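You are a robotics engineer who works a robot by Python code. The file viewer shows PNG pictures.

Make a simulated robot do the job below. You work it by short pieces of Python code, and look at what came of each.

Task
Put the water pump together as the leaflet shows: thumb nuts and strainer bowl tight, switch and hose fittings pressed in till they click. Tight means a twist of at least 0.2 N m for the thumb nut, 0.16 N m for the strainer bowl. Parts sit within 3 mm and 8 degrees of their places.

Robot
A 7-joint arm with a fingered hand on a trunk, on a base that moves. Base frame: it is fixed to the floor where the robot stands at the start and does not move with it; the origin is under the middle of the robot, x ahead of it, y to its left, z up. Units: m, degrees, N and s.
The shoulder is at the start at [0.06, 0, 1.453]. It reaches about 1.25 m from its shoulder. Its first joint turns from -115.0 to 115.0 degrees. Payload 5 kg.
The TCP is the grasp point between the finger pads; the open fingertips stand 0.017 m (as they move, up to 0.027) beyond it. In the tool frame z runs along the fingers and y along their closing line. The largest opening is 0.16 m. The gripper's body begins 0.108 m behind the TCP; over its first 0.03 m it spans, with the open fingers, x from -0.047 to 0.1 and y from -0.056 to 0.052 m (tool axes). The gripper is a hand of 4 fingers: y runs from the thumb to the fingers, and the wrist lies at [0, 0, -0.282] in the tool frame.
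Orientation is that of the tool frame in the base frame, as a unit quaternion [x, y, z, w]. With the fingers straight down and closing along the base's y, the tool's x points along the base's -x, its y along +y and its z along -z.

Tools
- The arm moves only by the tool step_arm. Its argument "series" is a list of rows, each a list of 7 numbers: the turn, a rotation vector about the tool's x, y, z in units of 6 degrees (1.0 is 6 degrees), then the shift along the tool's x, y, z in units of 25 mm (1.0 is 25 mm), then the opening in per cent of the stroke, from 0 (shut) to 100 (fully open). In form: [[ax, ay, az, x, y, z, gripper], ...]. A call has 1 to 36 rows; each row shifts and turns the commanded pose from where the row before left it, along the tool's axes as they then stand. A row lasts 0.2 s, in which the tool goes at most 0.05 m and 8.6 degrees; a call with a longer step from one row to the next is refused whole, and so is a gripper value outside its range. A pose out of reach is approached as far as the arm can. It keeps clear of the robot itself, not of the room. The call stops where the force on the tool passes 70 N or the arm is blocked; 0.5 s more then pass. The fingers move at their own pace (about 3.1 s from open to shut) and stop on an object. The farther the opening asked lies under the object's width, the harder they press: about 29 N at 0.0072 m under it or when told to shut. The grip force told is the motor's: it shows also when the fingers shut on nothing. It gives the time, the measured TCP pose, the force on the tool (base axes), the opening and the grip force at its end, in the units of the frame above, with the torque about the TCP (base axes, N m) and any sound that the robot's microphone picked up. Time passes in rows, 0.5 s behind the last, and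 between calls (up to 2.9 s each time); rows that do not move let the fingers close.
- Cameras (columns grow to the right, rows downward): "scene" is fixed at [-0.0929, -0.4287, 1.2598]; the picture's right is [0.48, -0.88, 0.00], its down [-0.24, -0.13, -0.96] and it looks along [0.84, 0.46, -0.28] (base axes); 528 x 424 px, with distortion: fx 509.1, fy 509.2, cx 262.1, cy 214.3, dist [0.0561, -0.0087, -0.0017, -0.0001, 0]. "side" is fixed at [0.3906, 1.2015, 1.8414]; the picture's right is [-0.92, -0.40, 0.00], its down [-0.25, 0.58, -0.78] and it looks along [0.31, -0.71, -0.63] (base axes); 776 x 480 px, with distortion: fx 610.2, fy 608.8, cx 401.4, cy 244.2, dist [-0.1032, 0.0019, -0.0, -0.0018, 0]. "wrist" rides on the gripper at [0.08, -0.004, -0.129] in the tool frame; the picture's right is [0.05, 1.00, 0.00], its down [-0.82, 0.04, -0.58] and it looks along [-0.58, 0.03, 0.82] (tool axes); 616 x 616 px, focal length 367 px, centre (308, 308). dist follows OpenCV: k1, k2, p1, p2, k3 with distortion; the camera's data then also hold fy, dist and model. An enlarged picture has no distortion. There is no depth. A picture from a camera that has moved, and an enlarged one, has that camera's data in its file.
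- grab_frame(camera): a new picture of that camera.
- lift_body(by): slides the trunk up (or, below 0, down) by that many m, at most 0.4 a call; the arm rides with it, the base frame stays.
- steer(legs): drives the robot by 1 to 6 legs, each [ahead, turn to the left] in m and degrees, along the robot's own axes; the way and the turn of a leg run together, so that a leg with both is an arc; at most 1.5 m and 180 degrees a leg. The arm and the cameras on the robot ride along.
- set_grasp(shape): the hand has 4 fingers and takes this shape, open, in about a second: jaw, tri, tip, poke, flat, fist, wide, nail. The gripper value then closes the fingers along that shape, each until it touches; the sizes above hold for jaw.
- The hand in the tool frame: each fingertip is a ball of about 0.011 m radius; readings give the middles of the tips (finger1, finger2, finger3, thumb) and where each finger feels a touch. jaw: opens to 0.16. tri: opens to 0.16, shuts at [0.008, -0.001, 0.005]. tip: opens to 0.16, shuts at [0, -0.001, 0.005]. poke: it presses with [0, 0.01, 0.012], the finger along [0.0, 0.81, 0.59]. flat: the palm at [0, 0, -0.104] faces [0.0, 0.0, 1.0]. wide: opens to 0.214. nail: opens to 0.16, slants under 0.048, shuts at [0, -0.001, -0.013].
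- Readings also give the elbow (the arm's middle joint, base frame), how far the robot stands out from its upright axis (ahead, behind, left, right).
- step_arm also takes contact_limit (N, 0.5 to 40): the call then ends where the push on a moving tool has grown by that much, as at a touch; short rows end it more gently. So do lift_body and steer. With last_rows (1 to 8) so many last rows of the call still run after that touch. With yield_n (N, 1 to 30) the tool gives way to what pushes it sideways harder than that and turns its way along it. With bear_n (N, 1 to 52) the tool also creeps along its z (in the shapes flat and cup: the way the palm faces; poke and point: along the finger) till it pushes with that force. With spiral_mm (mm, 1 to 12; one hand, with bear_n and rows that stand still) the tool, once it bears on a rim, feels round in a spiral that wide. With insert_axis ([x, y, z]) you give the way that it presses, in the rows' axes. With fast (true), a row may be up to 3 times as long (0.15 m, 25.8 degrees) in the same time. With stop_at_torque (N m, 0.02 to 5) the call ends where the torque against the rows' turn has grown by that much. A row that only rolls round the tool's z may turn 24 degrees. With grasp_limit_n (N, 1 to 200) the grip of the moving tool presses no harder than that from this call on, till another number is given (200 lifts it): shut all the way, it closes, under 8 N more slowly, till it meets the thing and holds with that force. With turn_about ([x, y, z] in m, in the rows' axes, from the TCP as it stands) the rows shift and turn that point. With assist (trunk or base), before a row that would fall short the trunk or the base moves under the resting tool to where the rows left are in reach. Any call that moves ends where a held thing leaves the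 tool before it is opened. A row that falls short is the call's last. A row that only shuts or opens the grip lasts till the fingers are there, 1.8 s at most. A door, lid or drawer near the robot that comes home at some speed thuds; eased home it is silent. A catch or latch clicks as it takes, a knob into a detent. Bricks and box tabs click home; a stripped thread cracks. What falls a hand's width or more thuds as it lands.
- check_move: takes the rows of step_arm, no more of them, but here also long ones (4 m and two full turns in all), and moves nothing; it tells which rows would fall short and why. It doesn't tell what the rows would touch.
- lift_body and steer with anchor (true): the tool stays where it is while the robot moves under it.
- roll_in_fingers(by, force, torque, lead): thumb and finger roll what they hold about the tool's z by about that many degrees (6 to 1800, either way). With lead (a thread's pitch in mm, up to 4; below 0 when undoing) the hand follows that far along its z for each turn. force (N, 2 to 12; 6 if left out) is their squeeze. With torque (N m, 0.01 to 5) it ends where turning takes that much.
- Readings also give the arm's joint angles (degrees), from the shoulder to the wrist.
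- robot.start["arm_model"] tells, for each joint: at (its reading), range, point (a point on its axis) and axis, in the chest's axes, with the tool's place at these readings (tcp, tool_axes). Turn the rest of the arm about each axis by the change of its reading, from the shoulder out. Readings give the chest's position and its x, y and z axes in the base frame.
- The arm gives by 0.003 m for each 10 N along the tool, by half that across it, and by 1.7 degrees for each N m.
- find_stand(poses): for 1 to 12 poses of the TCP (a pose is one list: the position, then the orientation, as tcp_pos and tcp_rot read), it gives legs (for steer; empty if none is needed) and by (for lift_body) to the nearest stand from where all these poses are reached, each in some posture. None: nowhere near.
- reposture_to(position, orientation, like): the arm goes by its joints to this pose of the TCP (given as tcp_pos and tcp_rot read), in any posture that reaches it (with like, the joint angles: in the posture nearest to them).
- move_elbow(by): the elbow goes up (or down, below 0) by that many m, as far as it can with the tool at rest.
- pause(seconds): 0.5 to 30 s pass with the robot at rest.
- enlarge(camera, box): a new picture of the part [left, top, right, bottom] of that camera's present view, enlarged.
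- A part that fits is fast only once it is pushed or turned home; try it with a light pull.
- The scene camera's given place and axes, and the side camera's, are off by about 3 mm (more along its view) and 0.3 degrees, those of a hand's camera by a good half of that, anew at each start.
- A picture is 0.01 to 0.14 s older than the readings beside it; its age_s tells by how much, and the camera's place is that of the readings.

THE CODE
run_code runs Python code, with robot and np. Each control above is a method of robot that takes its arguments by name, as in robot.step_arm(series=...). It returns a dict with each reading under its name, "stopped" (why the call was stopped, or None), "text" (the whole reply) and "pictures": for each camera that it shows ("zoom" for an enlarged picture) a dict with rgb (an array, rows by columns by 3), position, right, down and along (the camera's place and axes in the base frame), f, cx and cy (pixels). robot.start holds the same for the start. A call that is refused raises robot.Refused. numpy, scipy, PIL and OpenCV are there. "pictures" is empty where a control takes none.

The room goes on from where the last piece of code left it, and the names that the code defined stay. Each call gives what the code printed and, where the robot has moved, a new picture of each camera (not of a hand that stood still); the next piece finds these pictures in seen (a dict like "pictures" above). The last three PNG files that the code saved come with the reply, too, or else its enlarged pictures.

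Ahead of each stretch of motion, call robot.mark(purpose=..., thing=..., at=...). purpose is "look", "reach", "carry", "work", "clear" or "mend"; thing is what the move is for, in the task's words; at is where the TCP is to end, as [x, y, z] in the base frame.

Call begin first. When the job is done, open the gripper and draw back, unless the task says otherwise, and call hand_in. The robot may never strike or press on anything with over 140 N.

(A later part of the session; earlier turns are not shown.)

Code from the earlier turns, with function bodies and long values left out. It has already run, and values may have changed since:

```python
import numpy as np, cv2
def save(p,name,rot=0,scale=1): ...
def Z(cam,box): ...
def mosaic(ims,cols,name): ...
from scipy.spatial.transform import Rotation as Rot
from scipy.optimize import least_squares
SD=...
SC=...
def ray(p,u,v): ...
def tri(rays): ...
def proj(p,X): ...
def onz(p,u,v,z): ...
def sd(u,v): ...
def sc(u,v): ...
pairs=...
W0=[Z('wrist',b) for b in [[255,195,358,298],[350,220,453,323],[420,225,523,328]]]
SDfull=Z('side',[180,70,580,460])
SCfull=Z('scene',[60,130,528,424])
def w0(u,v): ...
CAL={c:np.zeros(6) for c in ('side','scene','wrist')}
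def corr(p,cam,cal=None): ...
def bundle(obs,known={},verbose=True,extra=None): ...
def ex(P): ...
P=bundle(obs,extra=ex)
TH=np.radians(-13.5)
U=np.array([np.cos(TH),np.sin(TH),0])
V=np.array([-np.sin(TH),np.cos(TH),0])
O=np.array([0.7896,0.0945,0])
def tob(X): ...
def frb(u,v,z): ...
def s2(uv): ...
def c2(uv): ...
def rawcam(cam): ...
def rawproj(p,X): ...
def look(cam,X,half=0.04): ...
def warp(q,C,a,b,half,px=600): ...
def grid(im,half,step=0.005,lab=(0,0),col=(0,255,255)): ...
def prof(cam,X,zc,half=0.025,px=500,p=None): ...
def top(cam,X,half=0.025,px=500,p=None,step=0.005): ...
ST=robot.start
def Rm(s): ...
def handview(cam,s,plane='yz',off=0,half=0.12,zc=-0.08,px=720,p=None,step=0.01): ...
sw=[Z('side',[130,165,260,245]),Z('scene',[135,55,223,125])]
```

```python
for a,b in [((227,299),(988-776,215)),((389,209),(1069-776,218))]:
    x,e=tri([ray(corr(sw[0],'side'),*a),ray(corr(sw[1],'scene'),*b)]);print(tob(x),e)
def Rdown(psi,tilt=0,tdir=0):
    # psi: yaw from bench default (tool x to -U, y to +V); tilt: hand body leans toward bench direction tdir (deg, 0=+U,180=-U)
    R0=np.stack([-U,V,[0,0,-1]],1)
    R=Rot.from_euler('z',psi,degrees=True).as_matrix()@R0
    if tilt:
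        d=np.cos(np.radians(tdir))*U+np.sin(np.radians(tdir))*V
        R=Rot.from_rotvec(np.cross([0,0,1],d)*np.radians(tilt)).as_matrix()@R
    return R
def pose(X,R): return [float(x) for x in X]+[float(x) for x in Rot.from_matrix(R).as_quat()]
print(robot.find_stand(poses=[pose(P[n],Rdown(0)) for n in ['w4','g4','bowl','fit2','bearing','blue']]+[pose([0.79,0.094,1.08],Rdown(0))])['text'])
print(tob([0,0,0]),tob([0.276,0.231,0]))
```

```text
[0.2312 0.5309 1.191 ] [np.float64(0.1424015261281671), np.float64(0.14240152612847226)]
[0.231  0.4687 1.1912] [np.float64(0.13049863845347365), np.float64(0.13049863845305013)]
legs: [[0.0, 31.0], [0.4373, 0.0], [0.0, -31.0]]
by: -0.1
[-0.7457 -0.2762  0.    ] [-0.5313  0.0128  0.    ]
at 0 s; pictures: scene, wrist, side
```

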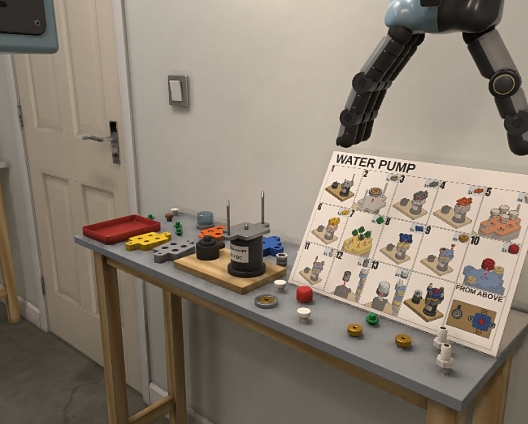

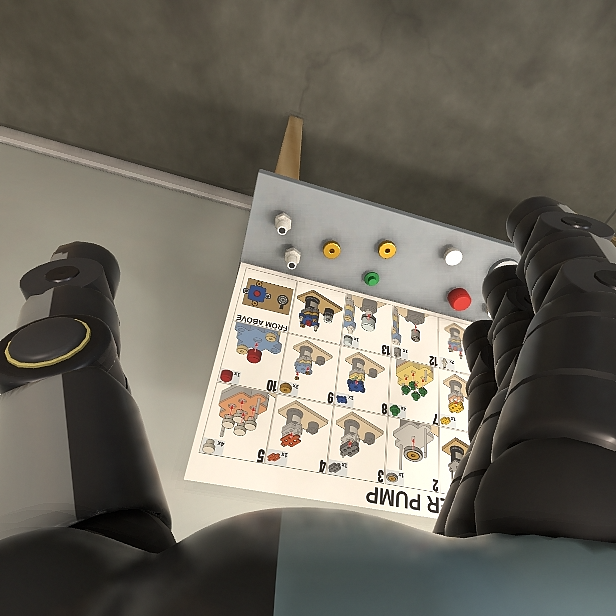

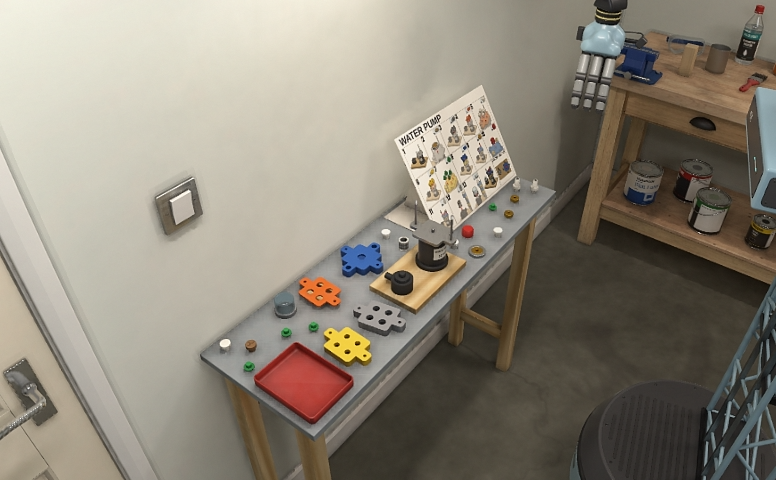

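```python
def simlegs(legs):
    x=y=h=0
    for d,t in legs:
        for k in range(50):
            h+=np.radians(t)/100;x+=d/50*np.cos(h);y+=d/50*np.sin(h);h+=np.radians(t)/100
    return x,y,np.degrees(h)
legs=[[0.08,58],[0.225,0],[0.08,-62]]
x,y,h=simlegs(legs);print(x,y,h,tob([x,y,0]))
tc=np.array([x,y,0])+Rot.from_euler('z',h,degrees=True).apply(ST['tcp_pos']);print(tc,tob(tc))
robot.mark(purpose='reach',thing='bearing',at=[float(a) for a in tc])
S=robot.steer(legs=legs);print(S['text'])
```

```text
0.25410773597015507 0.2625349789862993 -3.999999999999883 [-0.5599  0.0384  0.    ]
[ 0.7453 -0.087   1.1848] [-0.0007 -0.1868  1.1848]
clock: 7.3
tcp_pos: [0.749, -0.082, 1.1848]
tcp_rot: [0.031, 1.0, 0.0, 0.001]
force: [0.0, -1.1, 0.0]
ft_torque: [-0.05, -0.01, -0.02]
grip_width: 0.1599
finger_force: 0.1
shape: jaw
fingertips: [[0.0302, 0.0891, 0.0057], [-0.0002, 0.0896, 0.0058], [-0.0304, 0.0892, 0.0062], [0.0, -0.0924, 0.0036]]
joint angles: [34.4, 31.8, -0.3, 120.5, 0.5, 27.7, -125.1]
elbow: [0.5507, 0.0748, 1.8549]
trunk travel left (down, up): [-0.808, 0.182]
robot x, y, heading: [0.2551, 0.2639, -3.8]
stands out: [0.583, 0.31, 0.35, 0.421]
chest position: [0.2548, 0.2644, 1.4536]
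chest axes: [[0.998, -0.063, 0.0002], [0.063, 0.998, -0.0002], [-0.0002, 0.0002, 1.0]]
at 7 s; pictures: scene, wrist, side
```

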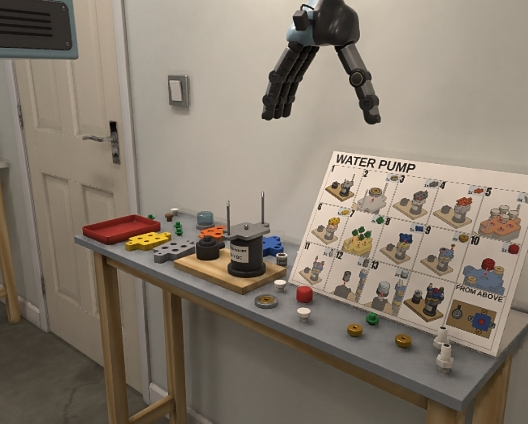

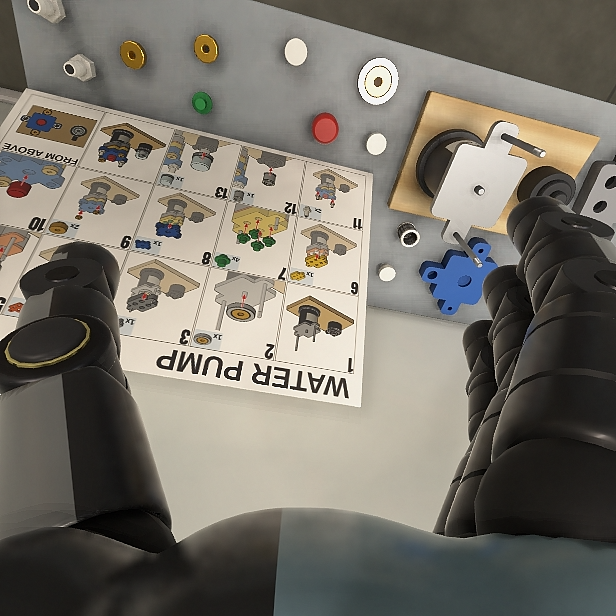

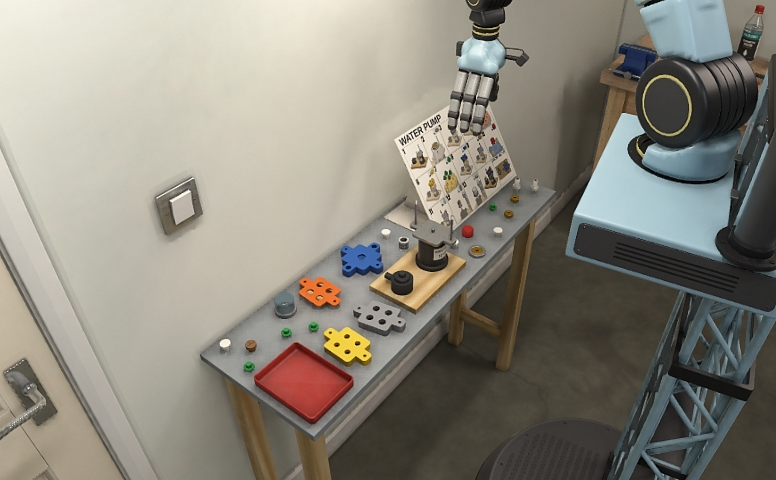

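```python
from scipy import ndimage as ndi
def lookw(X,half=0.025,cam='wrist'):
    return look(cam,X,half)
_fr={}
def look(cam,X,half=0.04):
    key=(cam,S['clock'])
    if key not in _fr:
        _fr.clear() if len(_fr)>6 else None
        _fr[key]=robot.grab_frame(camera=cam)['pictures'][cam]
    p=_fr[key]
    q=corr(p,cam);uv=rawproj(q,X)[0];d=(np.array(X)-q['position'])@q['along']
    H,W=p['rgb'].shape[:2];h=min(max(half*p['f']/d,H/12),H/2);w=h*W/H
    cu=np.clip(uv[0],w,W-w);cv=np.clip(uv[1],h,H-h)
    z=Z(cam,[round(cu-w),round(cv-h),round(cu+w),round(cv+h)]);z['cam']=cam;z['t']=S['clock']
    return z
def basis(n):
    n=np.array(n,float);n/=np.linalg.norm(n);b=U-n*(U@n);b/=np.linalg.norm(b);a=np.cross(b,n);return a,b
def fitc(p,C,r,n=(0,0,1),search=0.003,dr=0.0004,px=260,arc=None,lab=''):
    q=corr(p,p['cam']);a,b=basis(n);half=r+search+0.002
    im=warp(q,C,a,b,half,px);s=2*half/px
    f=np.log(im.astype(np.float32)+12)
    sg=max(1.0,0.7*np.linalg.norm(C-q['position'])/q['f']/s)
    gx=np.stack([ndi.gaussian_filter(f[...,k],sg,order=(0,1)) for k in range(3)],-1)
    gy=np.stack([ndi.gaussian_filter(f[...,k],sg,order=(1,0)) for k in range(3)],-1)
    th=np.linspace(0,2*np.pi,120,endpoint=False) if arc is None else np.radians(np.linspace(arc[0],arc[1],90))
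    c,sn=np.cos(th),np.sin(th)
    def score(x,y,rr):
        x,y,rr=[np.atleast_1d(t)[:,None] for t in np.broadcast_arrays(x,y,rr)]
        uu=((x+rr*c+half)/s-.5).astype(np.float32);vv=((half-(y+rr*sn))/s-.5).astype(np.float32)
        GX=cv2.remap(gx,uu,vv,cv2.INTER_LINEAR);GY=cv2.remap(gy,uu,vv,cv2.INTER_LINEAR)
        g=np.linalg.norm(GX*c[None,:,None]-GY*sn[None,:,None],axis=-1)
        return np.sqrt(g).mean(1)
    g=np.arange(-search,search+1e-9,0.00015);best=None
    A,B=[t.ravel() for t in np.meshgrid(g,g)]
    for rr in np.linspace(r-dr,r+dr,5):
        sc_=score(A,B,rr);i=sc_.argmax()
        if best is None or sc_[i]>best[0]: best=(sc_[i],A[i],B[i],rr)
    g=np.linspace(-.0002,.0002,11);A,B,Rr=[t.ravel() for t in np.meshgrid(g,g,g if dr else [0])]
    sc_=score(best[1]+A,best[2]+B,best[3]+Rr);i=sc_.argmax();x,y,rr=best[1]+A[i],best[2]+B[i],best[3]+Rr[i]
    X=np.array(C)+x*a+y*b
    im=im.copy()
    for t in th[::3]: cv2.circle(im,(int(round((x+rr*np.cos(t)+half)/s-.5)),int(round((half-y-rr*np.sin(t))/s-.5))),1,(255,0,255),-1)
    cv2.putText(im,'%s %s r%.1f'%(lab,p['cam'],rr*1000),(3,13),0,.45,(255,255,0),1)
    uv=proj(q,X)[0]
    return dict(X=X,r=rr,uv=uv,im=im,p=p,ray=ray(q,*uv))
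RAD={'w':.012,'g':.0056,'nut':.0125,'fit':.0045,'bearing':.0045,'screen':.0128,'red':.013}
feat={'w1':.012,'w2':.012,'w3':.012,'g1':.0057,'fit1':.0045,'nut1':.0035,'nut2':.0035,'screen':.0098,'red':.013,'bearing':.0146,'blue':.0102,'blueR':.0072,'blueB':.0037,'shaft':.003,'studA_top':.002,'studB_top':.002}
F={}
for n,r in feat.items(): F[n]=fitc(look('wrist',P[n]),P[n],r,lab=n);print(n,(F[n]['X']-P[n])*1000)
mosaic([f['im'] for f in F.values()],6,'a.png')
```

```text
w1 [-0.0295  0.8195  0.    ]
w2 [1.5369 1.9038 0.    ]
w3 [0.8503 1.1431 0.    ]
g1 [0.1992 0.487  0.    ]
fit1 [-0.0074  0.2692  0.    ]
nut1 [-0.1279  0.4524  0.    ]
nut2 [0.0459 0.534  0.    ]
screen [0.8076 2.0789 0.    ]
red [-0.8716  0.0961  0.    ]
bearing [0.0048 1.3049 0.    ]
blue [0.6598 1.8059 0.    ]
blueR [0.5879 1.9774 0.    ]
blueB [0.7139 1.9883 0.    ]
shaft [1.3432 2.3822 0.    ]
studA_top [0.9792 2.1508 0.    ]
studB_top [1.8598 2.1348 0.    ]
at 7 s; pictures: a.png
```

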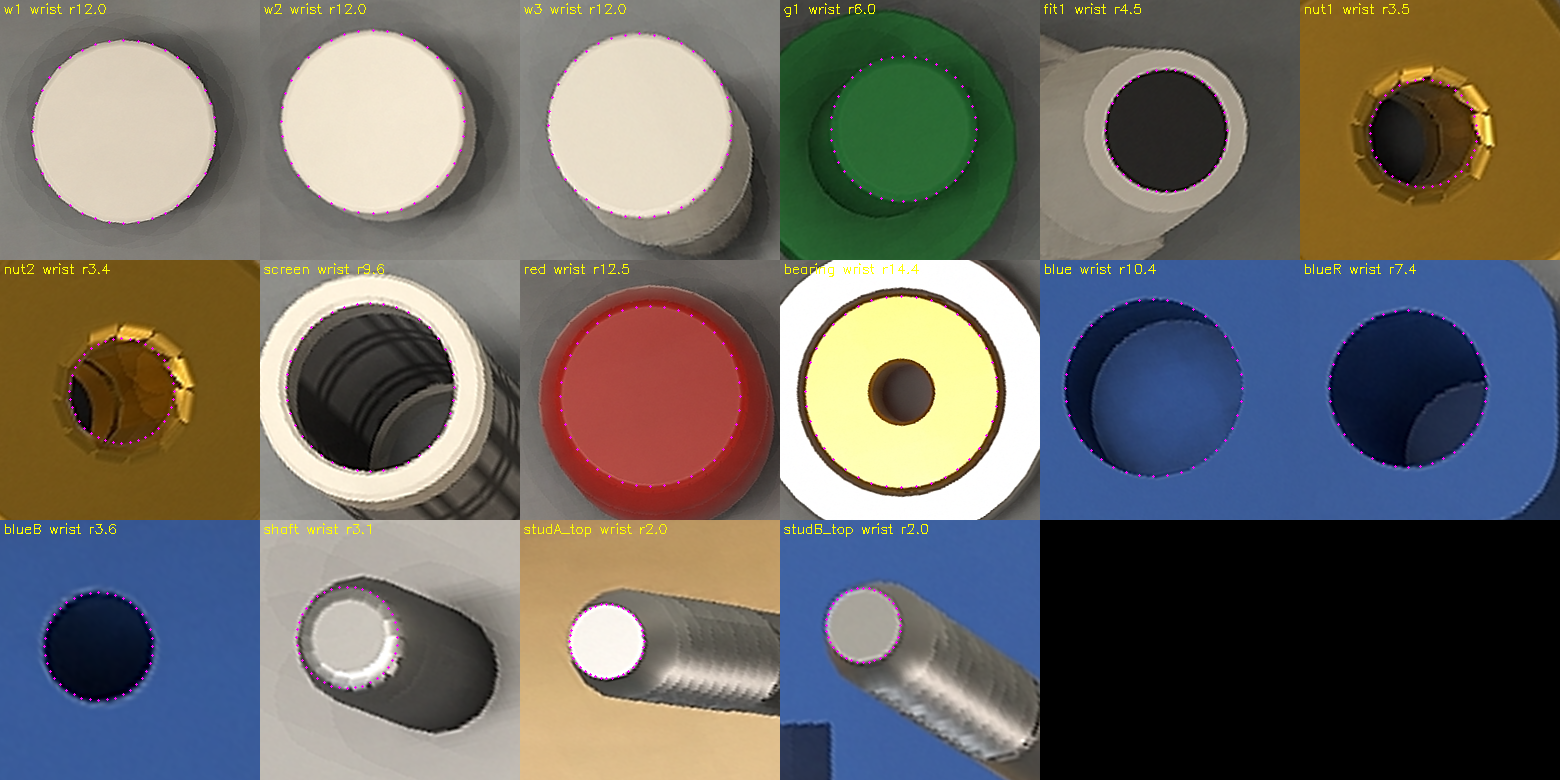

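```python
def warp(q,C,a,b,half,px=600):
    g=(np.arange(px)+.5)/px*2*half-half
    A,B=np.meshgrid(g,g)
    X=np.array(C)+A.reshape(-1,1)*a-B.reshape(-1,1)*b
    uv=(proj(q,X)-0.5).astype(np.float32).reshape(px,px,2)
    return cv2.remap(q['rgb'],uv[...,0],uv[...,1],cv2.INTER_CUBIC)
for p in W0: p['cam']='wrist';p['t']=0.0
OB=[];ims=[]
def addobs(n,p,r,C=None,**k):
    f=fitc(p,P[n] if C is None else C,r,lab=n,**k);OB.append((n,p['cam'],p,f['uv'][0],f['uv'][1]));ims.append(f['im']);return f
feat={'w1':.012,'w2':.012,'w3':.012,'g1':.006,'fit1':.0045,'screen':.0096,'red':.0125,'bearing':.0144,'blue':.0104,'blueR':.0074,'blueB':.0037,'studA_top':.002,'studB_top':.002}
for n,r in feat.items(): addobs(n,F[n]['p'],r,dr=0.0002)
for n,i,r in [('fit1',0,.0045),('fit2',0,.0045),('g1',1,.006),('w1',2,.012),('red',2,.0125)]: addobs(n,W0[i],r,dr=0.0002)
ims=[]
for n,r in {'w1':.012,'w3':.012,'w4':.012,'g1':.006,'g2':.006,'g3':.006,'g4':.006,'fit1':.0045,'fit2':.0045,'screen':.0096,'red':.0125,'bearing':.0144,'blue':.0104,'blueR':.0074,'blueB':.0037,'blueA':.0037,'yA':.0037,'yB':.0037,'grA':.0037,'grB':.0037,'orA':.0037,'orB':.0037,'studA_top':.002,'studB_top':.002}.items():
    addobs(n,look('side',P[n],0.02),r,dr=0.0002,search=0.0015)
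mosaic(ims,6,'a.png');ims=[]
for n,r in {'w1':.012,'w2':.012,'w4':.012,'g1':.006,'g2':.006,'g3':.006,'g4':.006,'fit1':.0045,'fit2':.0045,'screen':.0096,'red':.0125,'bearing':.0144,'blueR':.0074,'blueB':.0037,'yA':.0037,'yB':.0037,'grA':.0037,'grB':.0037}.items():
    addobs(n,look('scene',P[n],0.02),r,dr=0.0002,search=0.003)
mosaic(ims,6,'b.png')
```

```text
at 7 s; pictures: a.png, b.png
```

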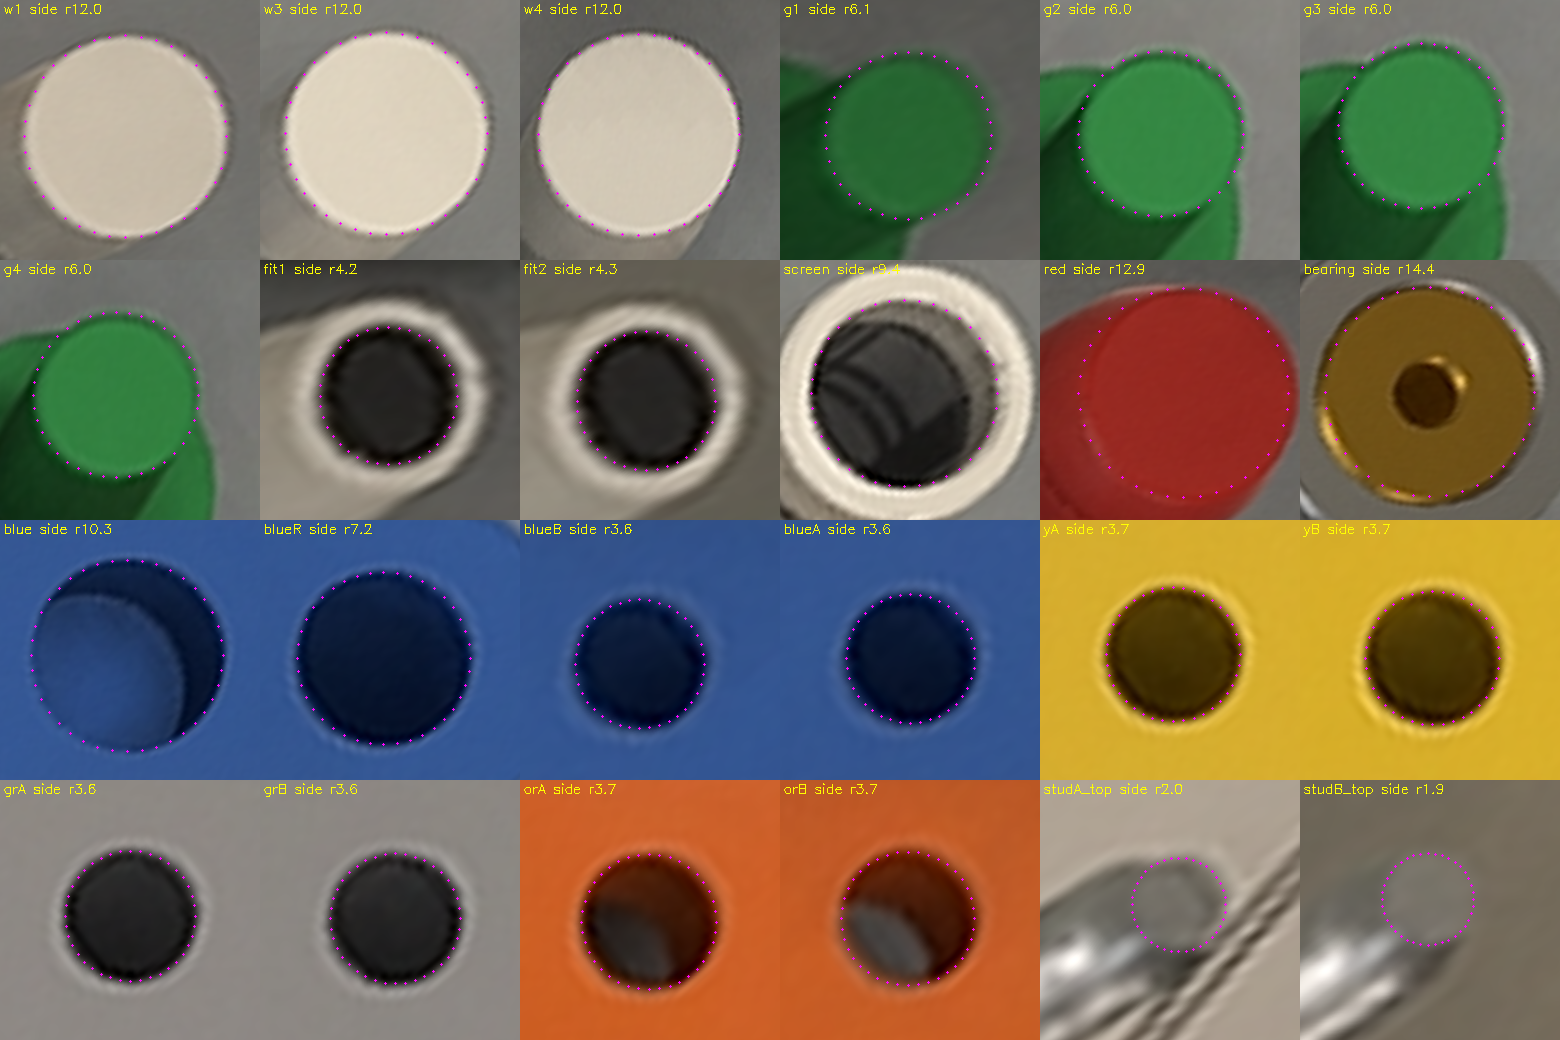

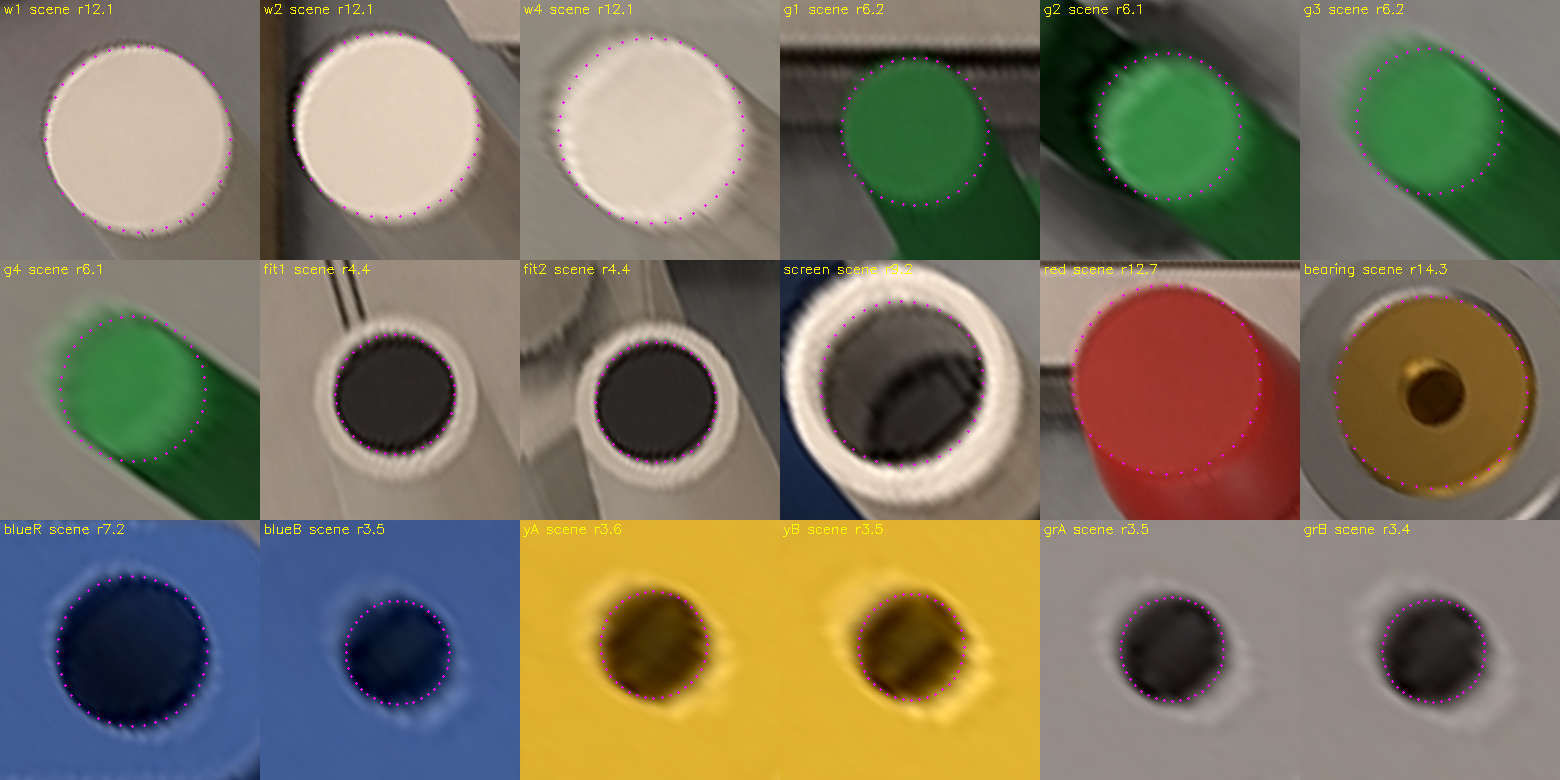

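```python
OB=[o for o in OB if not (o[0]=='red' and o[1]=='side')]
for k in ['studA_top','studB_top']:
    p,u,v=sc(*pairs[k][1]);p['cam']='scene';p['t']=0;OB.append((k,'scene',p,u+.5,v+.5))
def bundle(obs,extra=None,verbose=True,sp=0.0003,sr=0.04):
    names=sorted(set(o[0] for o in obs));cams=['side','scene','wrist']
    ts=sorted(set(o[2]['t'] for o in obs if o[1]=='wrist'))
    X0=np.array([P[n] for n in names]);ni=np.array([names.index(o[0]) for o in obs]);ci=np.array([cams.index(o[1]) for o in obs])
    ti=np.array([ts.index(o[2]['t']) if o[1]=='wrist' else len(ts) for o in obs])
    def orth(p):
        M=np.stack([p['right'],p['down'],p['along']],1);A,_,B=np.linalg.svd(M);return A@B
    Ms=np.array([orth(o[2]) for o in obs]);Ps=np.array([o[2]['position'] for o in obs])
    nuv=np.array([[(o[3]-o[2]['cx'])/o[2]['f'],(o[4]-o[2]['cy'])/o[2]['f']] for o in obs]);nt=len(ts)
    def res(x):
        c=x[:18].reshape(3,6);d=np.vstack([x[18:18+6*nt].reshape(-1,6),np.zeros(6)]);X=x[18+6*nt:].reshape(-1,3)
        e=c[ci]+d[ti]
        L=np.einsum('nij,ni->nj',Ms,X[ni]-Ps)-e[:,:3];L=Rot.from_rotvec(-e[:,3:]).apply(L)
        r=list(((L[:,:2]-nuv*L[:,2:])/0.00015).ravel())
        for i,s in enumerate([1,1,.55]): r+=list(c[i,:3]/(np.array([.002,.002,.004])*s))+list(c[i,3:]/np.radians(.2*s))
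        r+=list((d[:-1,:3]/sp).ravel())+list((d[:-1,3:]/np.radians(sr)).ravel())
        r+=list(((X-X0)/0.01).ravel())
        if extra: r+=list(extra(dict(zip(names,X))))
        return np.array(r)
    s=least_squares(res,np.r_[np.concatenate([CAL[c] for c in cams]),np.zeros(6*nt),X0.ravel()],x_scale=0.001,loss='soft_l1',f_scale=3)
    for i,c in enumerate(cams): CAL[c]=s.x[6*i:6*i+6]
    Pn=dict(zip(names,s.x[18+6*nt:].reshape(-1,3)));P.update(Pn)
    for c in cams: print(c,CAL[c][:3]*1000,np.degrees(CAL[c][3:]))
    d=s.x[18:18+6*nt].reshape(-1,6)
    for t,e in zip(ts,d): print('t',t,np.round(e[:3]*1000,2),np.round(np.degrees(e[3:]),3))
    if verbose:
        r=s.fun[:2*len(obs)].reshape(-1,2)*.15
        for n in names:
            if verbose is True or n in verbose: print(n,tob(Pn[n])*1000,[o[1][:2]+'%.2f'%np.linalg.norm(r[i]) for i,o in enumerate(obs) if o[0]==n])
    return s
def ex(P):
    r=[]
    for grp in [('w1','w2','w3','w4','grA','grB','blue','blueA','blueB','blueR'),('g1','g2','g3','g4'),('fit1','fit2'),('studA_top','studB_top'),('yA','yB')]:
        z=np.array([P[g][2] for g in grp]);r+=list((z-z.mean())/0.0003)
    r+=[(P['orA'][2]-P['orB'][2])/0.0002,(P['orA'][2]-P['grA'][2]+0.0045)/0.0005]
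    return r
sol=bundle(OB,ex)
```

```text
side [-0.9024  0.7625  1.1263] [ 0.0652 -0.0494  0.0001]
scene [ 0.8131  0.5746 -0.9265] [ 0.008  -0.2035  0.0112]
wrist [-0.1505 -0.0588 -1.1012] [-0.1066  0.0505  0.0021]
t 0.0 [ 0.11  0.1  -0.23] [-0.017  0.04  -0.004]
t 7.3 [-0.12 -0.11  0.2 ] [ 0.003 -0.032  0.004]
bearing [ -64.3537 -114.3495  828.3314] ['wr0.12', 'si0.12', 'sc0.08']
blue [151.3928  96.6246 838.9096] ['wr0.02', 'si0.04']
blueA [ 99.2594  96.139  839.0497] ['si0.00']
blueB [203.4196  97.1985 838.9062] ['wr0.07', 'si0.04', 'sc0.10']
blueR [152.0895  44.5592 838.931 ] ['wr0.04', 'si0.03', 'sc0.06']
fit1 [  -4.9744 -435.5722  861.7845] ['wr0.10', 'wr0.08', 'si0.08', 'sc0.12']
fit2 [ -51.7621 -461.2627  861.8482] ['wr0.06', 'si0.03', 'sc0.04']
g1 [   1.2326 -307.4183  838.1426] ['wr0.04', 'wr0.09', 'si0.05', 'sc0.05']
g2 [ 87.7269 342.3475 838.4177] ['si0.01', 'sc0.04']
g3 [124.2498 392.6932 838.2368] ['si0.06', 'sc0.07']
g4 [117.045  511.3149 838.2337] ['si0.02', 'sc0.01']
grA [-65.0947 221.2783 838.8873] ['si0.02', 'sc0.03']
grB [ 36.7674 241.7851 838.9031] ['si0.06', 'sc0.08']
orA [100.9154 255.1569 834.3799] ['si0.00']
orB [204.4872 248.3963 834.3793] ['si0.00']
red [  -5.3436 -161.5437  845.5097] ['wr0.05', 'wr0.06', 'sc0.08']
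screen [100.3068 -14.0944 848.4253] ['wr0.11', 'si0.09', 'sc0.12']
studA_top [ -51.5079    0.4408 1002.8769] ['wr0.08', 'si0.04', 'sc0.07']
studB_top [  52.5189    0.649  1002.7376] ['wr0.17', 'si0.12', 'sc0.23']
w1 [ -70.9156 -210.5839  839.1352] ['wr0.07', 'wr0.06', 'si0.08', 'sc0.09']
w2 [ -3.01   -97.0083 839.34  ] ['wr0.10', 'sc0.13']
w3 [165.5911 -21.7192 839.1454] ['wr0.03', 'si0.03']
w4 [201.0904 503.5522 839.3187] ['si0.02', 'sc0.07']
yA [-63.5721 343.0695 835.8874] ['si0.03', 'sc0.03']
yB [ 40.236  337.7326 835.8424] ['si0.01', 'sc0.02']
at 7 s; pictures: none, as the robot has not moved
```

```python
from scipy.spatial.transform import Slerp
TZ=0.8189
CMD=dict(p=np.array(S['tcp_pos']),R=Rm(S),g=160.)
LOG=[]
def sync():
    CMD['p']=np.array(S['tcp_pos']);CMD['R']=Rm(S)
def path(wps,v=0.04,w=7.5,blend=0.03,acc=0.3,start=None):
    c=start or CMD
    pts=[(c['p'],c['R'],c['g'])]
    for wp in wps:
        wp=list(wp)+[None]*(3-len(wp))
        pts.append(tuple(pts[-1][i] if wp[i] is None else wp[i] for i in range(3)))
    ps=[np.array(p[0],float) for p in pts];Rs=Rot.from_matrix([p[1] for p in pts]);gs=[p[2] for p in pts];n=len(pts)-1
    L=[np.linalg.norm(ps[i+1]-ps[i]) for i in range(n)]
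    bl=[0]+[blend[i-1] if np.ndim(blend) else blend for i in range(1,n)]+[0]
    bl=[0]+[min(bl[i],.5*L[i-1],.5*L[i]) for i in range(1,n)]+[0]
    ss=np.linspace(0,n,200*n+1);X=np.stack([np.interp(ss,range(n+1),[p[k] for p in ps]) for k in range(3)],1)
    for i in range(1,n):
        if bl[i]<=1e-6: continue
        a,b=bl[i]/L[i-1],bl[i]/L[i];A=ps[i]+(ps[i-1]-ps[i])*a;B=ps[i]+(ps[i+1]-ps[i])*b
        m=(ss>i-a)&(ss<i+b);t=np.where(ss[m]<i,.5+.5*(ss[m]-i)/a,.5+.5*(ss[m]-i)/b)[:,None]
        X[m]=(1-t)**2*A+2*t*(1-t)*ps[i]+t**2*B
    sl=Slerp(range(n+1),Rs);RR=sl(ss);G=np.interp(ss,range(n+1),gs)
    vv=np.array([v[min(int(s),n-1)] if np.ndim(v) else v for s in ss[:-1]])
    dl=np.linalg.norm(np.diff(X,axis=0),axis=1);da=np.degrees((RR[:-1].inv()*RR[1:]).magnitude());dg=np.abs(np.diff(G))
    cost=np.maximum(np.maximum(dl/0.04,da/8.0),1e-7)
    vmax=np.minimum(1,cost/np.maximum(np.maximum(np.maximum(dl/vv,da/w),dg/10.),1e-7))
    vel=np.r_[0.08,np.minimum(vmax[:-1],vmax[1:]),0.02]
    for i in range(len(cost)): vel[i+1]=min(vel[i+1],np.sqrt(vel[i]**2+2*acc*cost[i]))
    for i in range(len(cost)-1,-1,-1): vel[i]=min(vel[i],np.sqrt(vel[i+1]**2+2*acc*cost[i]))
    T=np.r_[0,np.cumsum(cost/(.5*(vel[1:]+vel[:-1])))];N=max(1,int(np.ceil(T[-1]-1e-6)))
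    sq=np.clip(np.interp(np.linspace(0,T[-1],N+1)[1:],T,ss),0,n)
    return [(np.array([np.interp(s,ss,X[:,k]) for k in range(3)]),sl([s]).as_matrix()[0],float(np.interp(s,ss,G))) for s in sq]
def torows(seq,start=None):
    c=start or CMD;p,R=c['p'],c['R'];rows=[]
    for q,Q,g in seq:
        rv=np.degrees(Rot.from_matrix(R.T@Q).as_rotvec())/6;d=R.T@(q-p)/0.025
        rows.append([round(float(x),5) for x in list(rv)+list(d)+[np.clip(g/1.6,0,100)]]);p,R=q,Q
    return rows
def rep(full=False):
    e=np.array(S['tcp_pos'])-CMD['p'];er=np.degrees(Rot.from_matrix(Rm(S)@CMD['R'].T).as_rotvec())
    print('t',S['clock'],'tcp',np.round(tob(S['tcp_pos'])*1000,1),'err',np.round([e@U*1e3,e@V*1e3,e[2]*1e3],1),np.round([er@U,er@V,er[2]],2),'F',S['force'],'M',S['ft_torque'],'w',S['grip_width'],'ff',S['finger_force'],'stop',S['stopped'])
    skip=('clock','tcp_pos','tcp_rot','force:','ft_torque','grip_width','finger_force','shape','elbow','trunk','robot x','stands','chest')
    for l in S['text'].split('\n'):
        if full or not l.startswith(skip): print('   ',l)
def run(seq,**kw):
    global S
    while seq:
        n=len(seq) if len(seq)<=36 else (len(seq)+1)//2 if len(seq)<=72 else 36
        part,seq=seq[:n],seq[n:]
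        S=robot.step_arm(series=torows(part),**kw)
        CMD['p'],CMD['R'],CMD['g']=part[-1];LOG.append({k:v for k,v in S.items() if k!='pictures'})
        if S['stopped']: break
    rep();return S
def go(wps,v=0.04,w=7.5,blend=0.03,hold=0,acc=0.3,**kw):
    seq=path(wps,v,w,blend,acc);seq+=[seq[-1]]*hold
    return run(seq,**kw)
def mark(pu,th,at): robot.mark(purpose=pu,thing=th,at=[round(float(a),4) for a in at])
up=lambda h:np.array([0,0,h])
B=P['bearing'].copy()
tgt=np.array([B[0],B[1],TZ+0.06])
wps=[(tgt+up(0.07),Rdown(0),60),(tgt,)]
seq=path(wps);print(len(seq));print(robot.check_move(series=torows(seq))['text'])
mark('reach','bearing',[B[0],B[1],TZ+0.022])
go(wps);
```

```text
15
every row is in reach
fingertips at the last pose, as now bent (base frame): [[0.693, 0.093, 0.874], [0.722, 0.086, 0.874], [0.751, 0.079, 0.874], [0.679, -0.091, 0.875]]
t 10.6 tcp [ -64.6 -114.1  879.2] err [-0.3  0.2  0.3] [0.2  0.25 0.29] F [-0.2, -0.3, 0.0] M [0.05, 0.01, -0.02] w 0.0591 ff 0.1 stop None
    fingertips: [[0.0302, 0.0397, 0.0058], [0.0001, 0.0394, 0.0054], [-0.0297, 0.0407, 0.0056], [-0.0002, -0.0423, 0.004]]
    touch: [-, -, [-0.03, 0.0782, -0.0523], -]
    joint angles: [30.6, 65.1, 0.2, 120.8, 1.5, -5.6, -112.4]
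    joints allow a turn about the tool's z of: [360.0, -170.0]
at 11 s; pictures: scene, wrist, side
```

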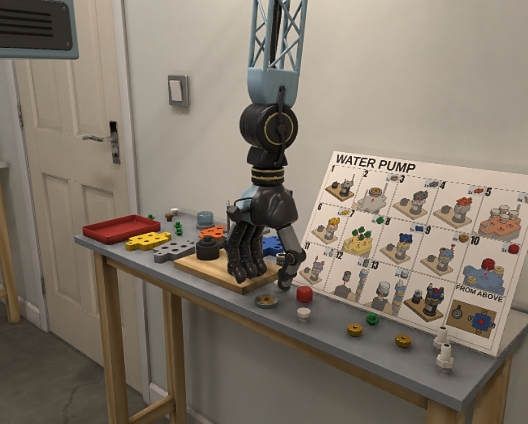

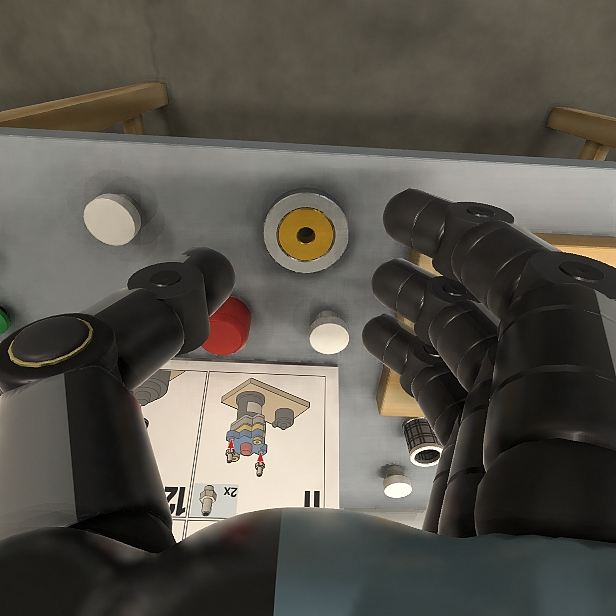

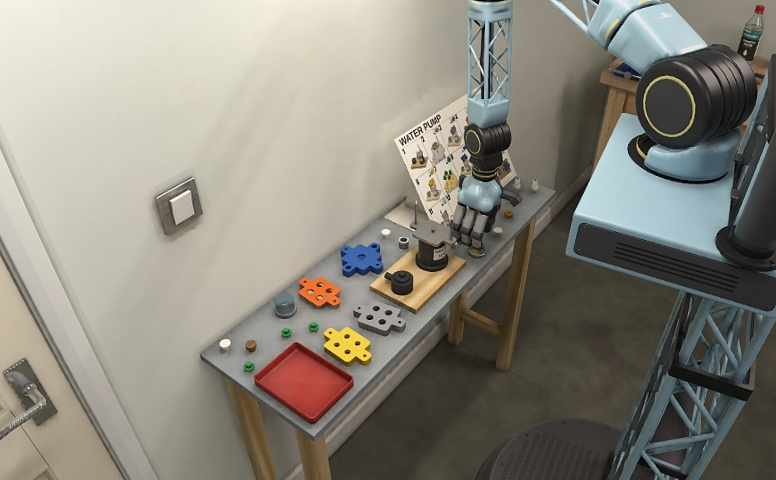

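```python
mosaic([handview('scene',S,'yz',0.03,half=0.1,zc=-0.06),handview('scene',S,'yz',0.0,half=0.1,zc=-0.06)],2,'a.png')
save(look('side',frb(-0.035,-0.04,0.93),0.05),'b.png')
ims=[]
for n,r in {'w1':.012,'w2':.012,'w3':.012,'bearing':.0144}.items():
    f=addobs(n,look('wrist',P[n],0.025),r,dr=0.0002);print(n,(f['X']-P[n])*1000)
f=fitc(look('side',P['studB_top'],0.02),P['studB_top'],.002,search=0.0015);print(f['X']-P['studB_top']);ims.append(f['im'])
mosaic(ims,5,'c.png')
```

```text
w1 [ 0.3807 -1.2844  0.    ]
w2 [ 0.7958 -0.5407  0.    ]
w3 [ 2.2342 -0.0324  0.    ]
bearing [ 0.3749 -0.6659  0.    ]
[ 0.     -0.0004  0.    ]
at 11 s; pictures: a.png, b.png, c.png
```

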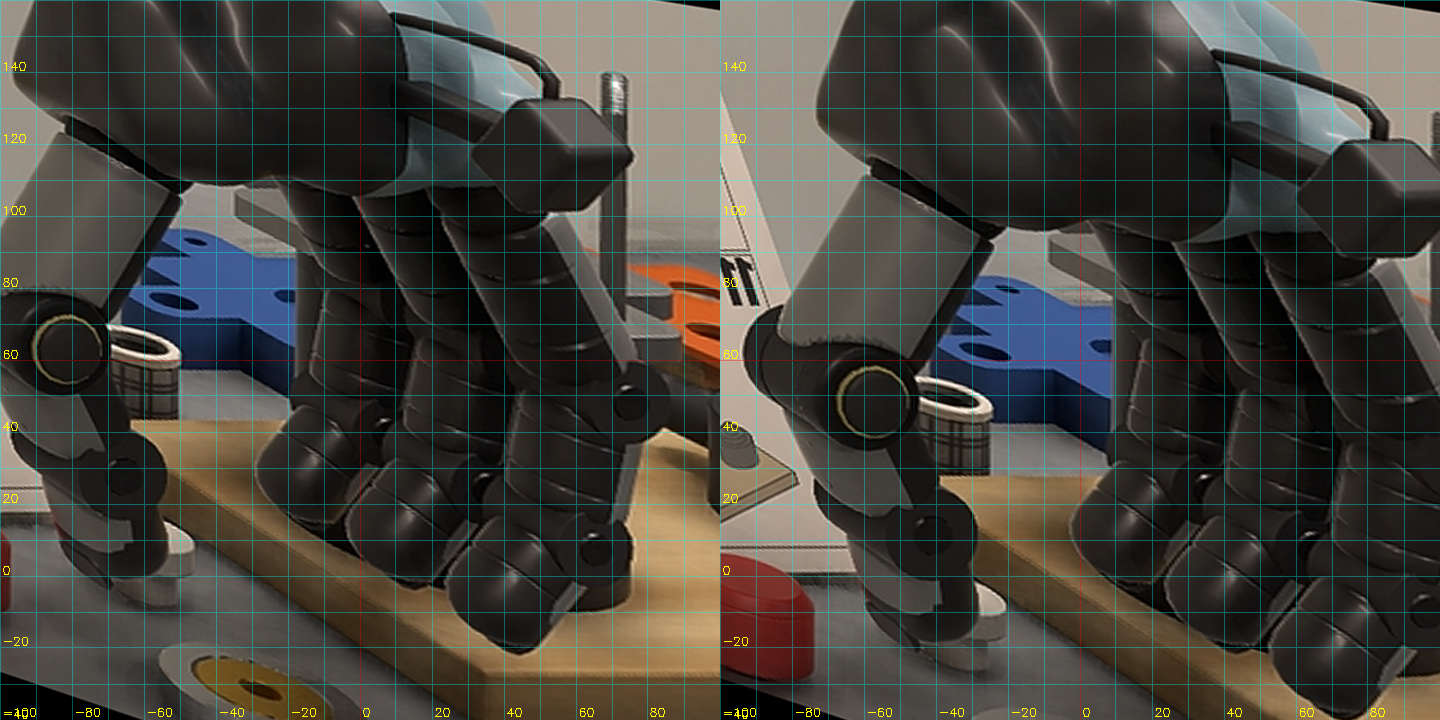

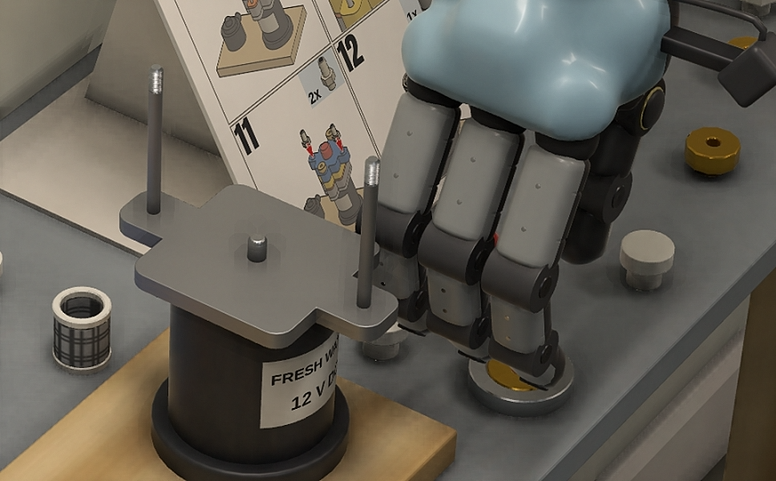

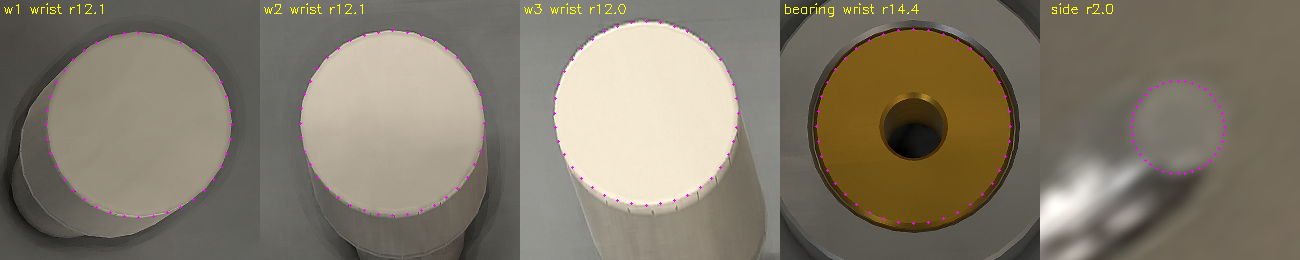

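```python
sol=bundle(OB,ex,verbose=['bearing','w1','w2','w3','studA_top','studB_top','grA'])
B=P['bearing'].copy()
sync()
mark('reach','bearing',[B[0],B[1],TZ+0.017])
a=np.array([B[0],B[1],0])
go([(a-V*0.002+up(TZ+0.055),Rdown(0),52),(a-V*0.001+up(TZ+0.03),),(a-V*0.0005+up(TZ+0.016),)],v=[0.005,0.005,0.003],blend=0.003,contact_limit=3);
```

```text
side [-0.5204  0.3023  3.4359] [ 0.0692 -0.0454  0.0024]
scene [0.7325 0.1757 0.4677] [ 0.0103 -0.2025  0.0102]
wrist [ 0.2492 -0.1958 -0.8629] [-0.1077  0.0434  0.0172]
t 0.0 [ 0.17  0.24 -0.21] [-0.039  0.054 -0.008]
t 7.3 [-0.27 -0.09 -0.02] [ 0.004 -0.036 -0.014]
t 10.6 [ 0.11 -0.16  0.21] [ 0.02  -0.009  0.025]
bearing [ -64.5005 -114.4073  829.1293] ['wr0.08', 'si0.13', 'sc0.09', 'wr0.06']
grA [-65.2264 220.6555 839.6702] ['si0.02', 'sc0.04']
studA_top [ -51.6733    0.2132 1003.3653] ['wr0.08', 'si0.04', 'sc0.07']
studB_top [  52.1596    0.4152 1003.2312] ['wr0.17', 'si0.12', 'sc0.23']
w1 [ -71.0422 -210.4599  839.9362] ['wr0.04', 'wr0.05', 'si0.10', 'sc0.08', 'wr0.07']
w2 [ -3.2693 -97.0759 840.1145] ['wr0.09', 'sc0.13', 'wr0.03']
w3 [164.9944 -21.867  840.0078] ['wr0.07', 'si0.04', 'wr0.09']
t 12.8 tcp [ -64.2 -115.3  847.4] err [ 0.3 -0.4 12.5] [-0.34 -0.04 -0.28] F [0.0, 0.4, 1.7] M [-0.07, 0.04, -0.01] w 0.0511 ff 0.0 stop stopped in row 8: the force on the tool changed by as much as was asked; the commanded pose now lies on the row's line, as far along as the tool got
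    fingertips: [[0.0303, 0.0367, 0.0057], [0.0, 0.0363, 0.0064], [-0.0293, 0.0359, 0.0057], [0.0001, -0.0383, 0.0046]]
    touch: [-, -, -, [0.0053, -0.0427, 0.019]]
    joint angles: [31.3, 68.9, 0.9, 118.5, 8.1, -7.7, -118.8]
    joints allow a turn about the tool's z of: [360.0, -170.0]
    stopped in row 8: the force on the tool changed by as much as was asked; the commanded pose now lies on the row's line, as far along as the tool got
at 13 s; pictures: scene, wrist, side
```

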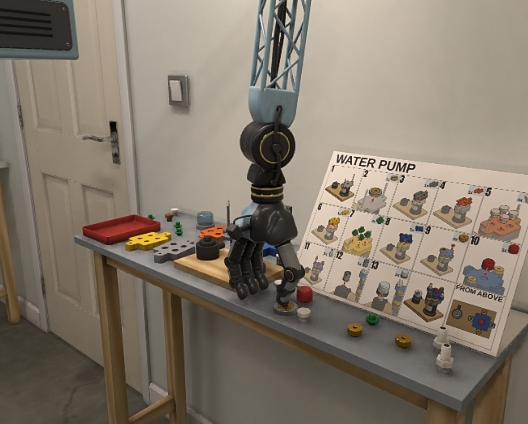

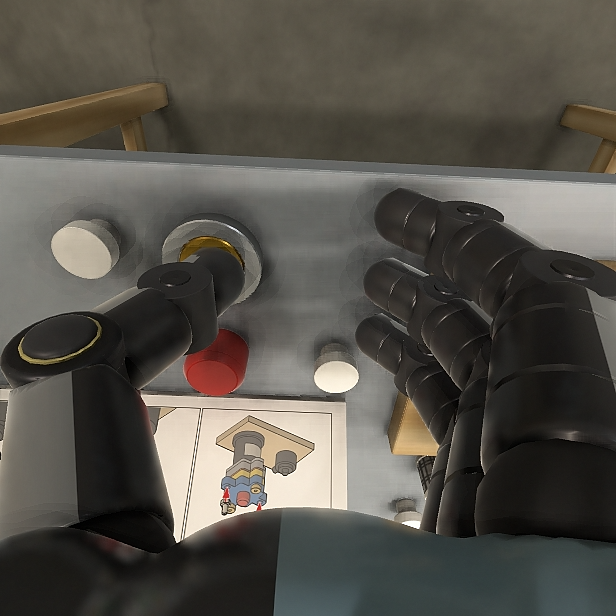

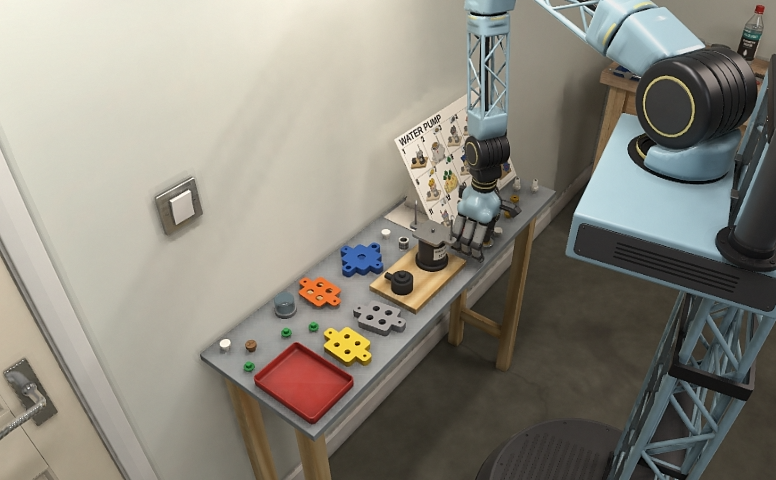

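```python
print(S['text'])
a=look('scene',frb(-0.06,-0.13,0.85),0.07);b=look('side',frb(-0.04,-0.10,0.87),0.09);c=look('wrist',frb(-0.064,-0.15,0.829),0.045)
mosaic([a['rgb'],b['rgb'],c['rgb'],look('side',frb(0,0.05,0.87),0.12)['rgb']],2,'a.png')
ims=[]
for n,r in {'w1':.012,'w2':.012,'red':.0125}.items():
    f=fitc(look('wrist',P[n],0.025),P[n],r,dr=0.0002,lab=n);print(n,(f['X']-P[n])*1000);ims.append(f['im'])
f=fitc(c,frb(-0.064,-0.153,0.829),.023,search=0.008,arc=(180,360));print(tob(f['X']));ims.append(f['im'])
mosaic(ims,4,'b.png')
mosaic([top('side',frb(0,0.12,0.8355),0.08,800),top('side',frb(0,0,0.9315),0.08,800)],2,'c.png')
```

```text
clock: 12.8
tcp_pos: [0.7003, -0.0026, 0.8474]
tcp_rot: [0.12, 0.993, -0.003, 0.0]
force: [0.0, 0.4, 1.7]
ft_torque: [-0.07, 0.04, -0.01]
grip_width: 0.0511
finger_force: 0.0
shape: jaw
fingertips: [[0.0303, 0.0367, 0.0057], [0.0, 0.0363, 0.0064], [-0.0293, 0.0359, 0.0057], [0.0001, -0.0383, 0.0046]]
touch: [-, -, -, [0.0053, -0.0427, 0.019]]
joint angles: [31.3, 68.9, 0.9, 118.5, 8.1, -7.7, -118.8]
elbow: [0.7074, -0.0149, 1.591]
joints allow a turn about the tool's z of: [360.0, -170.0]
trunk travel left (down, up): [-0.808, 0.182]
robot x, y, heading: [0.255, 0.2639, -3.8]
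stands out: [0.565, 0.31, 0.35, 0.35]
chest position: [0.2549, 0.2633, 1.4524]
chest axes: [[0.9981, -0.0623, -0.0001], [0.0623, 0.9981, 0.0], [0.0001, 0.0, 1.0]]
stopped in row 8: the force on the tool changed by as much as was asked; the commanded pose now lies on the row's line, as far along as the tool got
w1 [0.9211 1.0952 0.    ]
w2 [-0.0058  0.6184  0.    ]
red [0.3591 1.0245 0.    ]
[-0.061  -0.1585  0.829 ]
at 13 s; pictures: a.png, b.png, c.png
```

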